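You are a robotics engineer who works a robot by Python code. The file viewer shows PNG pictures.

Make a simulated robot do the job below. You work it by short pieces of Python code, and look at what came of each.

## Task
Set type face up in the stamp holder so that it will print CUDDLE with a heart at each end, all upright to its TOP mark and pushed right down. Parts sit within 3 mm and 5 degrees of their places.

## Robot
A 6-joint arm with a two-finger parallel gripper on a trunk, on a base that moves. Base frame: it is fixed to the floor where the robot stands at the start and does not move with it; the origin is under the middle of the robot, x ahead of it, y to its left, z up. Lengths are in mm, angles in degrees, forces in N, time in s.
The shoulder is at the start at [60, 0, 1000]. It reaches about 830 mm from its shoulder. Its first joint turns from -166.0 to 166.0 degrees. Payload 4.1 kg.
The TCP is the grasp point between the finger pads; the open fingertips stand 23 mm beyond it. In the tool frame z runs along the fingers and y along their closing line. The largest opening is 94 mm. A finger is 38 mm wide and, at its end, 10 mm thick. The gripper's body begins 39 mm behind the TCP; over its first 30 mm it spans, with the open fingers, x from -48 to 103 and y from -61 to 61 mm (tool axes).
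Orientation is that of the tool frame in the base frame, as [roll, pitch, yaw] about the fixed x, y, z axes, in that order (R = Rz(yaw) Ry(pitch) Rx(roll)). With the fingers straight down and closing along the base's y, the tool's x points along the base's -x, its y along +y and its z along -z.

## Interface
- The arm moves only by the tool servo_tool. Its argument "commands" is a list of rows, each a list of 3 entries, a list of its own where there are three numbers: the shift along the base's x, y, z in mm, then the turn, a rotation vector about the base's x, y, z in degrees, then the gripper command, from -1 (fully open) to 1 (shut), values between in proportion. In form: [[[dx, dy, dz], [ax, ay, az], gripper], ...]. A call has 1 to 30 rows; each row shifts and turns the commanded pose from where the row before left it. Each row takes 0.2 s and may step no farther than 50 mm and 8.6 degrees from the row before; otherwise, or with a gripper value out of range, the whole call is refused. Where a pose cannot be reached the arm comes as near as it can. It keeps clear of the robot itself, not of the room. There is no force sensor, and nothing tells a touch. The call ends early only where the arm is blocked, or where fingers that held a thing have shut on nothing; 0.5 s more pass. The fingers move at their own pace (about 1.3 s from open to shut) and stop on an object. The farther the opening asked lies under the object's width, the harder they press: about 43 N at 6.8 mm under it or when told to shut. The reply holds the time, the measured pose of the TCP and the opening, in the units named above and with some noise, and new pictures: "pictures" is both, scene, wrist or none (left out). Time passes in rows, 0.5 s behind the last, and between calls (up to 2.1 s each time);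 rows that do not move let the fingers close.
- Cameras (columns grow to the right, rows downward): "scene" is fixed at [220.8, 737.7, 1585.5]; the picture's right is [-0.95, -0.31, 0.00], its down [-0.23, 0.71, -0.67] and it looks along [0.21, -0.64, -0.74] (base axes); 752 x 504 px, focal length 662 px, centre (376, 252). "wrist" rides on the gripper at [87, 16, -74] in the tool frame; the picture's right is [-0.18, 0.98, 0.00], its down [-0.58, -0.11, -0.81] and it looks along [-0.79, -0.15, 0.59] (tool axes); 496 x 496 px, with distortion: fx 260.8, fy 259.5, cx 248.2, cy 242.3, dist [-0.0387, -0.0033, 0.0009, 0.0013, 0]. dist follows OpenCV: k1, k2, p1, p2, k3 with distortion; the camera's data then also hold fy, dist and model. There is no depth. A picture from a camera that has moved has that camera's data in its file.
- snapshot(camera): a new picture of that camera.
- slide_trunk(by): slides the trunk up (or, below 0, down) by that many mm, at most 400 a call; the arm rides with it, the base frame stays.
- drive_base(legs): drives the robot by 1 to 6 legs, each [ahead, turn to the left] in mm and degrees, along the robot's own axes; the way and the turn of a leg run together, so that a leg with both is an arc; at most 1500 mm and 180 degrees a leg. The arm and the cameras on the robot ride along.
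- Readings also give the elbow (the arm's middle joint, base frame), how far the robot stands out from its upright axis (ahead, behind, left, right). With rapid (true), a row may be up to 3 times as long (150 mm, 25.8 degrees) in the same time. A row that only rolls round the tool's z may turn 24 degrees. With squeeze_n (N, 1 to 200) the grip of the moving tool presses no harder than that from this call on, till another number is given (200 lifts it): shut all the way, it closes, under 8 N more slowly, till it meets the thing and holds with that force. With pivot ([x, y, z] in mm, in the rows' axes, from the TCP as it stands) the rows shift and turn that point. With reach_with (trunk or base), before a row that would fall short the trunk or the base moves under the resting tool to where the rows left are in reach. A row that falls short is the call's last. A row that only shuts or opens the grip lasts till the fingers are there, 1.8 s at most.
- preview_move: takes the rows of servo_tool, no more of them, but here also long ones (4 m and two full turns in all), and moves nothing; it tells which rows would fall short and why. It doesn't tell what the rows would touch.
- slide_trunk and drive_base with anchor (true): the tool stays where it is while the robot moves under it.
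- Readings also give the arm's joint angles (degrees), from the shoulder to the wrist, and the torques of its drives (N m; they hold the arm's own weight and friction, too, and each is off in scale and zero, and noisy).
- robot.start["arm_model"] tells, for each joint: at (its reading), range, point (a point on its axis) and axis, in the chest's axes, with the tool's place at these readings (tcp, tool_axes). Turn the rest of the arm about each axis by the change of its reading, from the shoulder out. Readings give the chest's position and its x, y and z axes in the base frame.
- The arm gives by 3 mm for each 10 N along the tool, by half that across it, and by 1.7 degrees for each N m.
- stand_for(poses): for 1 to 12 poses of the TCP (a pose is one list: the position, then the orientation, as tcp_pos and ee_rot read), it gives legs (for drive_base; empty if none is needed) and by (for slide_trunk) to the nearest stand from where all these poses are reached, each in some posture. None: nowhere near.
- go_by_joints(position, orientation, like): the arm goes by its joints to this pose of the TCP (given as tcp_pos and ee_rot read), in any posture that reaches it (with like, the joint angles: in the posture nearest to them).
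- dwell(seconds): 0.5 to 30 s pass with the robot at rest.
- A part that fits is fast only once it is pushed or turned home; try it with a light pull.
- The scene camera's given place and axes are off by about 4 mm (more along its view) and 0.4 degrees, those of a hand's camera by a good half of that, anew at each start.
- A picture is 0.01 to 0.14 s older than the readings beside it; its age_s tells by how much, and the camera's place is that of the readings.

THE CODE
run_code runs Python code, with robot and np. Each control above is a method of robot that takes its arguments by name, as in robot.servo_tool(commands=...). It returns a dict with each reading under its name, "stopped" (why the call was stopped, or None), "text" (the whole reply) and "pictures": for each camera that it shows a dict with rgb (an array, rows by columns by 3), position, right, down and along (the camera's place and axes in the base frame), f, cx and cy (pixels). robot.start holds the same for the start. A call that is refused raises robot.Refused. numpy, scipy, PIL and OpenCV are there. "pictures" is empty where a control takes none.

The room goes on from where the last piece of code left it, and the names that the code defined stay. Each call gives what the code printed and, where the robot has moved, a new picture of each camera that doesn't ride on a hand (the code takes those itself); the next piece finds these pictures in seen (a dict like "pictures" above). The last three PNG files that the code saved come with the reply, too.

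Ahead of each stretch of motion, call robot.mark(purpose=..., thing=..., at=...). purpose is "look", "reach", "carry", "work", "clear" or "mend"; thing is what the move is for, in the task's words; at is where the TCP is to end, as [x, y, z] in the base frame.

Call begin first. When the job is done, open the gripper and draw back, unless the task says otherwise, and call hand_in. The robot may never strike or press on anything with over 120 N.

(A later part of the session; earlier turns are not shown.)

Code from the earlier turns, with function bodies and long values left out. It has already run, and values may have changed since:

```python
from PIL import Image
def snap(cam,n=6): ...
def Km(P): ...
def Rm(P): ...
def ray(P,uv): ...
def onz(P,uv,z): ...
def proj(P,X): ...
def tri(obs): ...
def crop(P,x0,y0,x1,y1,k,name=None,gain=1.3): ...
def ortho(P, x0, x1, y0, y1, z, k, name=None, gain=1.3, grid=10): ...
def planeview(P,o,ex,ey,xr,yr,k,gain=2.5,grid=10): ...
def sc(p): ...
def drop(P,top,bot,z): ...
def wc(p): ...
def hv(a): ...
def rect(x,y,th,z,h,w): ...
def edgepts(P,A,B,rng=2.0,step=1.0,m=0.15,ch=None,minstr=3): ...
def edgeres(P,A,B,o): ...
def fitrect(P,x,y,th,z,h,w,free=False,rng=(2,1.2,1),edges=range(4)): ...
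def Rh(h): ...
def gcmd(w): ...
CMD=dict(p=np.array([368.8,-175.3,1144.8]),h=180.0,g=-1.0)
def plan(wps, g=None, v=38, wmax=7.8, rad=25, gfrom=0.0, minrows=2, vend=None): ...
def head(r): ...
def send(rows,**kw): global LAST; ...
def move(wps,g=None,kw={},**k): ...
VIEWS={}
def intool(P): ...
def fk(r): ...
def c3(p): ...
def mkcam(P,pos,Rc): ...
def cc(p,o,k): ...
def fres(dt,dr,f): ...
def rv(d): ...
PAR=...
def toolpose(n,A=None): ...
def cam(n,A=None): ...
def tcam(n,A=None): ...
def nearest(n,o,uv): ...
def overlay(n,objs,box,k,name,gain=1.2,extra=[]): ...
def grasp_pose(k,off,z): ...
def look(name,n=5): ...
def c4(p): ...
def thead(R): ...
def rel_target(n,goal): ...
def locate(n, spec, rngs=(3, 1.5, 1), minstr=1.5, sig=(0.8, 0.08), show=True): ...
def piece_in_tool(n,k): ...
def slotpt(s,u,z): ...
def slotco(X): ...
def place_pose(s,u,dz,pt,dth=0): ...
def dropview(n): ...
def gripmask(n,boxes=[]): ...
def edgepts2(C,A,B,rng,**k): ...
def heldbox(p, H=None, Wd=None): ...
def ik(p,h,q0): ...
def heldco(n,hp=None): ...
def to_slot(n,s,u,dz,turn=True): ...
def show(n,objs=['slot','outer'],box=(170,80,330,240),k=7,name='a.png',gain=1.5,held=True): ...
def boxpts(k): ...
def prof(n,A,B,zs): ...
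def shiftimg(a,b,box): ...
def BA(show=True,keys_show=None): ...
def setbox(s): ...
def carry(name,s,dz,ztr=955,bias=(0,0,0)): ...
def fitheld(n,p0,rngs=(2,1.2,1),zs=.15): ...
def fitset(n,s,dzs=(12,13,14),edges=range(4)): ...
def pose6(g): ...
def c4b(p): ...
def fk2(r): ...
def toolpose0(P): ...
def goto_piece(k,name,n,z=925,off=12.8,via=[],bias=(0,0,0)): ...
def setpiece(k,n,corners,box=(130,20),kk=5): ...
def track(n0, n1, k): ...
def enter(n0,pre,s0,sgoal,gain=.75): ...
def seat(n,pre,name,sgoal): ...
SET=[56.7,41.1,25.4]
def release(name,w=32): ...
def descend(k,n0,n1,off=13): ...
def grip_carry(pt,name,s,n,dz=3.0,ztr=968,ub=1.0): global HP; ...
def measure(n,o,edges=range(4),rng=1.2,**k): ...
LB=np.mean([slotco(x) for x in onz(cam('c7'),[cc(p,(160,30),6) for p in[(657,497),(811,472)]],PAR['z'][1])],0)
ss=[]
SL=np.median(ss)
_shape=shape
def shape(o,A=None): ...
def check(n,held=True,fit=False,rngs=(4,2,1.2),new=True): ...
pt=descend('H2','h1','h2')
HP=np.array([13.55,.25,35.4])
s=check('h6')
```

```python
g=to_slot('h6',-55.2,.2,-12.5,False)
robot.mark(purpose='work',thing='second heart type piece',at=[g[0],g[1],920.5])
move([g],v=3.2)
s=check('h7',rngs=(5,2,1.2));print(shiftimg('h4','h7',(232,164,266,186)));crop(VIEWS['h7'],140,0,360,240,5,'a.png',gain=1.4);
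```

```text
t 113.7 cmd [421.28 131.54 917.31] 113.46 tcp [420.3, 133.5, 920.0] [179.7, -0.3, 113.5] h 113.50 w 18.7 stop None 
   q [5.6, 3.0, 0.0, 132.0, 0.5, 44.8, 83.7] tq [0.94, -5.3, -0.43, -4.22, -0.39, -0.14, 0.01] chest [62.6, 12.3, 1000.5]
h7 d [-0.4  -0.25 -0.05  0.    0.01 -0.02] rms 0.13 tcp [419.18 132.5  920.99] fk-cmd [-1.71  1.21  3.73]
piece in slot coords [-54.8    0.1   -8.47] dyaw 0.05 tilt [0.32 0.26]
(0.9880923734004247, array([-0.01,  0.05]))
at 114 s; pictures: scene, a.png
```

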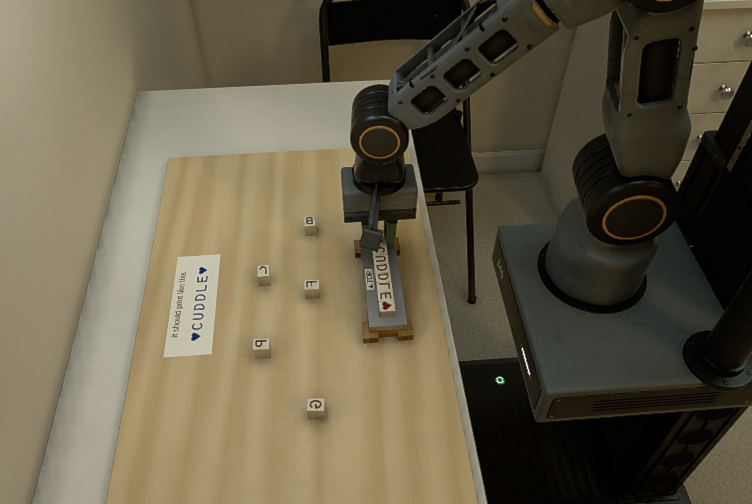

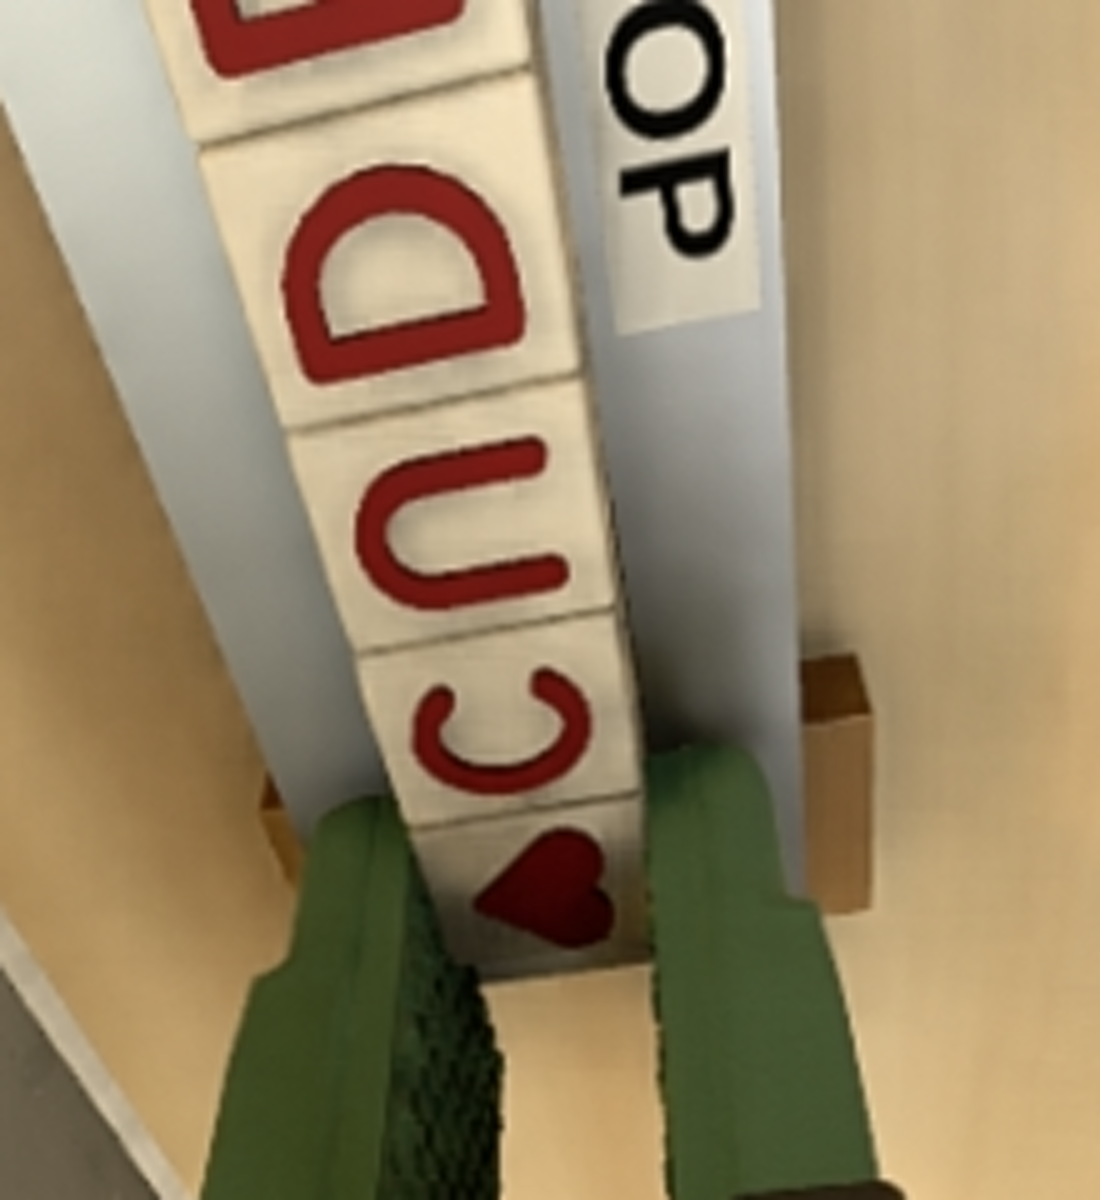

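```python
SET.append(s[0]);release('second heart type piece')
robot.mark(purpose='clear',thing='stamp holder',at=[400,130,1050])
rows,_,_=plan([(*CMD['p'][:2],965,CMD['h']),(400,130,1050,CMD['h'])],g=-1.0,v=32,gfrom=.35);send(rows)
VIEWS['S2']=snap('scene',12);P=look('z1')
o=slotpt(0,0,PAR['z'][1]+12.6)
a=planeview(cam('S2'),o,-hv(113.46),-hv(23.46),(-88,88),(-36,36),8,gain=1.25,grid=8)
b=planeview(cam('S2'),o,hv(113.46),-hv(23.46),(-88,88),(-20,20),8,gain=1.25,grid=0)
Image.fromarray(np.vstack([a,b])).save('a.png');crop(P,100,0,400,260,4,'b.png')
C=cam('S2')
for k in['B','J','F','P','G']: print(k,(fitrect(C,*PAR['p'+k],PAR['z'][0]+PAR['z'][3],19.6,15.4,rng=(1,.8))[0]-PAR['p'+k]))
print('holder',fitrect(C,*PAR['hold'],PAR['z'][1],*PAR['dim'][2:4],rng=(1.2,.8))[0]-PAR['hold'])
print('from even spacing',np.array(SET)-np.arange(56,-57,-16))
```

```text
t 114.6 cmd [421.28 131.54 920.03] 113.46 tcp [420.4, 131.7, 919.4] [179.7, 0.1, 113.4] h 113.40 w 31.7 stop None 
   q [5.5, 3.1, 0.0, 132.1, -0.1, 44.6, 84.3] tq [-0.69, -8.18, -0.47, -6.09, -0.18, 0.09, 0.04] chest [63.0, 12.3, 1000.3]
t 116.4 cmd [ 400.  130. 1050.] 113.46 tcp [399.0, 132.2, 1047.5] [-180.0, 0.2, 113.5] h 113.50 w 93.9 stop None 
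   q [4.2, -12.2, 0.0, 123.3, -0.1, 68.9, 85.5] tq [-0.39, -5.99, -0.46, -7.47, -0.12, 0.18, 0.01] chest [63.0, 12.3, 1000.3]
B [-0.17 -0.4  -1.68]
J [ 0.26  0.02 -1.32]
F [-0.45  0.59 -0.08]
P [-0.04  0.01 -0.46]
G [-0.1   0.08 -0.68]
holder [-0.64  0.24  0.05]
from even spacing [0.7  1.1  1.4  1.15 1.   1.17 1.35 1.2 ]
at 116 s; pictures: scene, a.png, b.png
```

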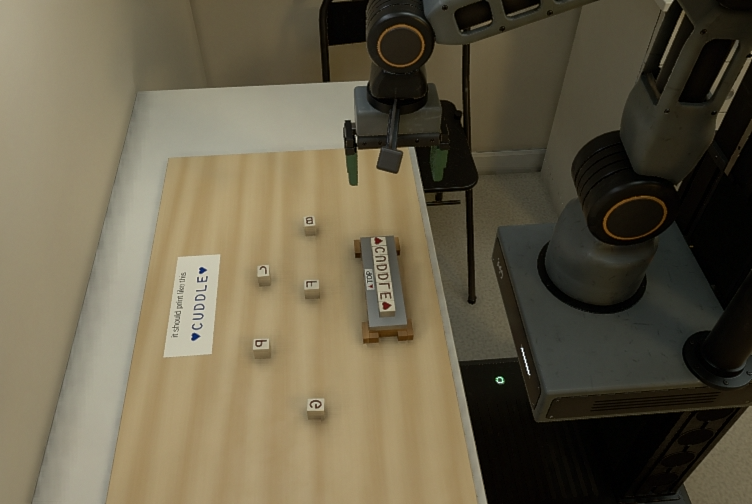

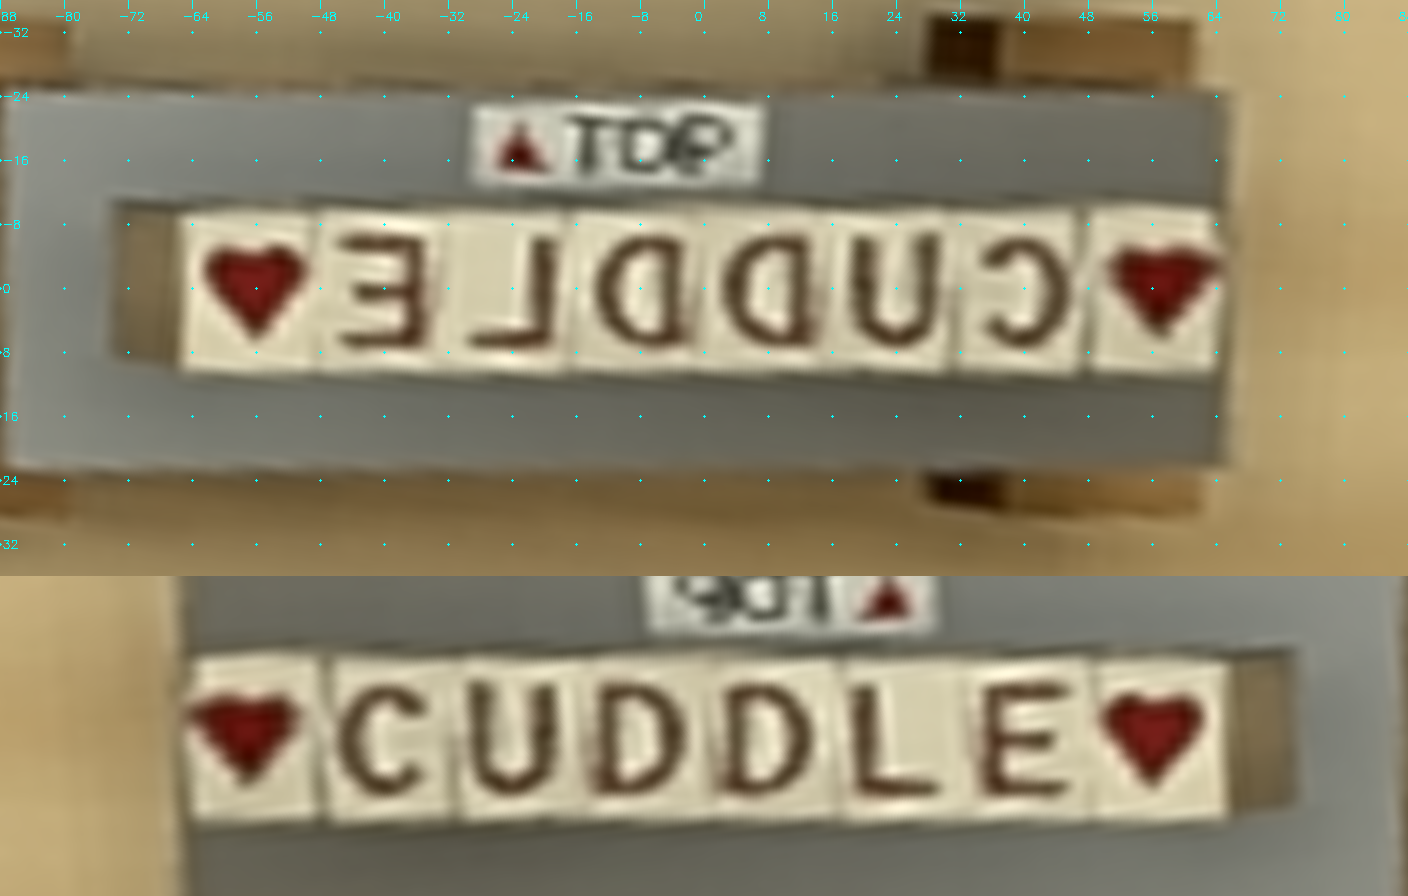

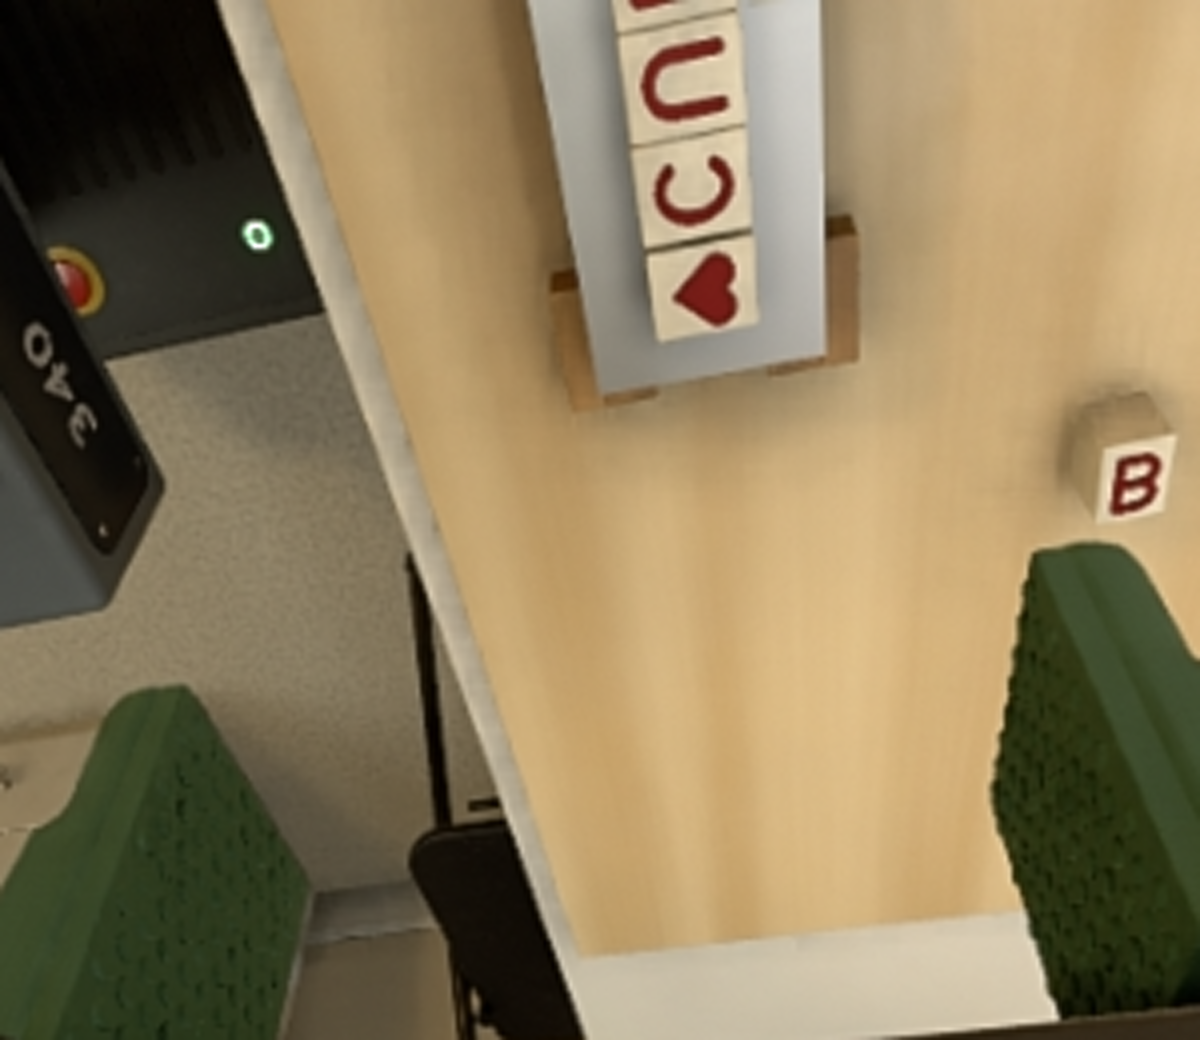

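Request:
hand_in()

```text
Handed in.
```

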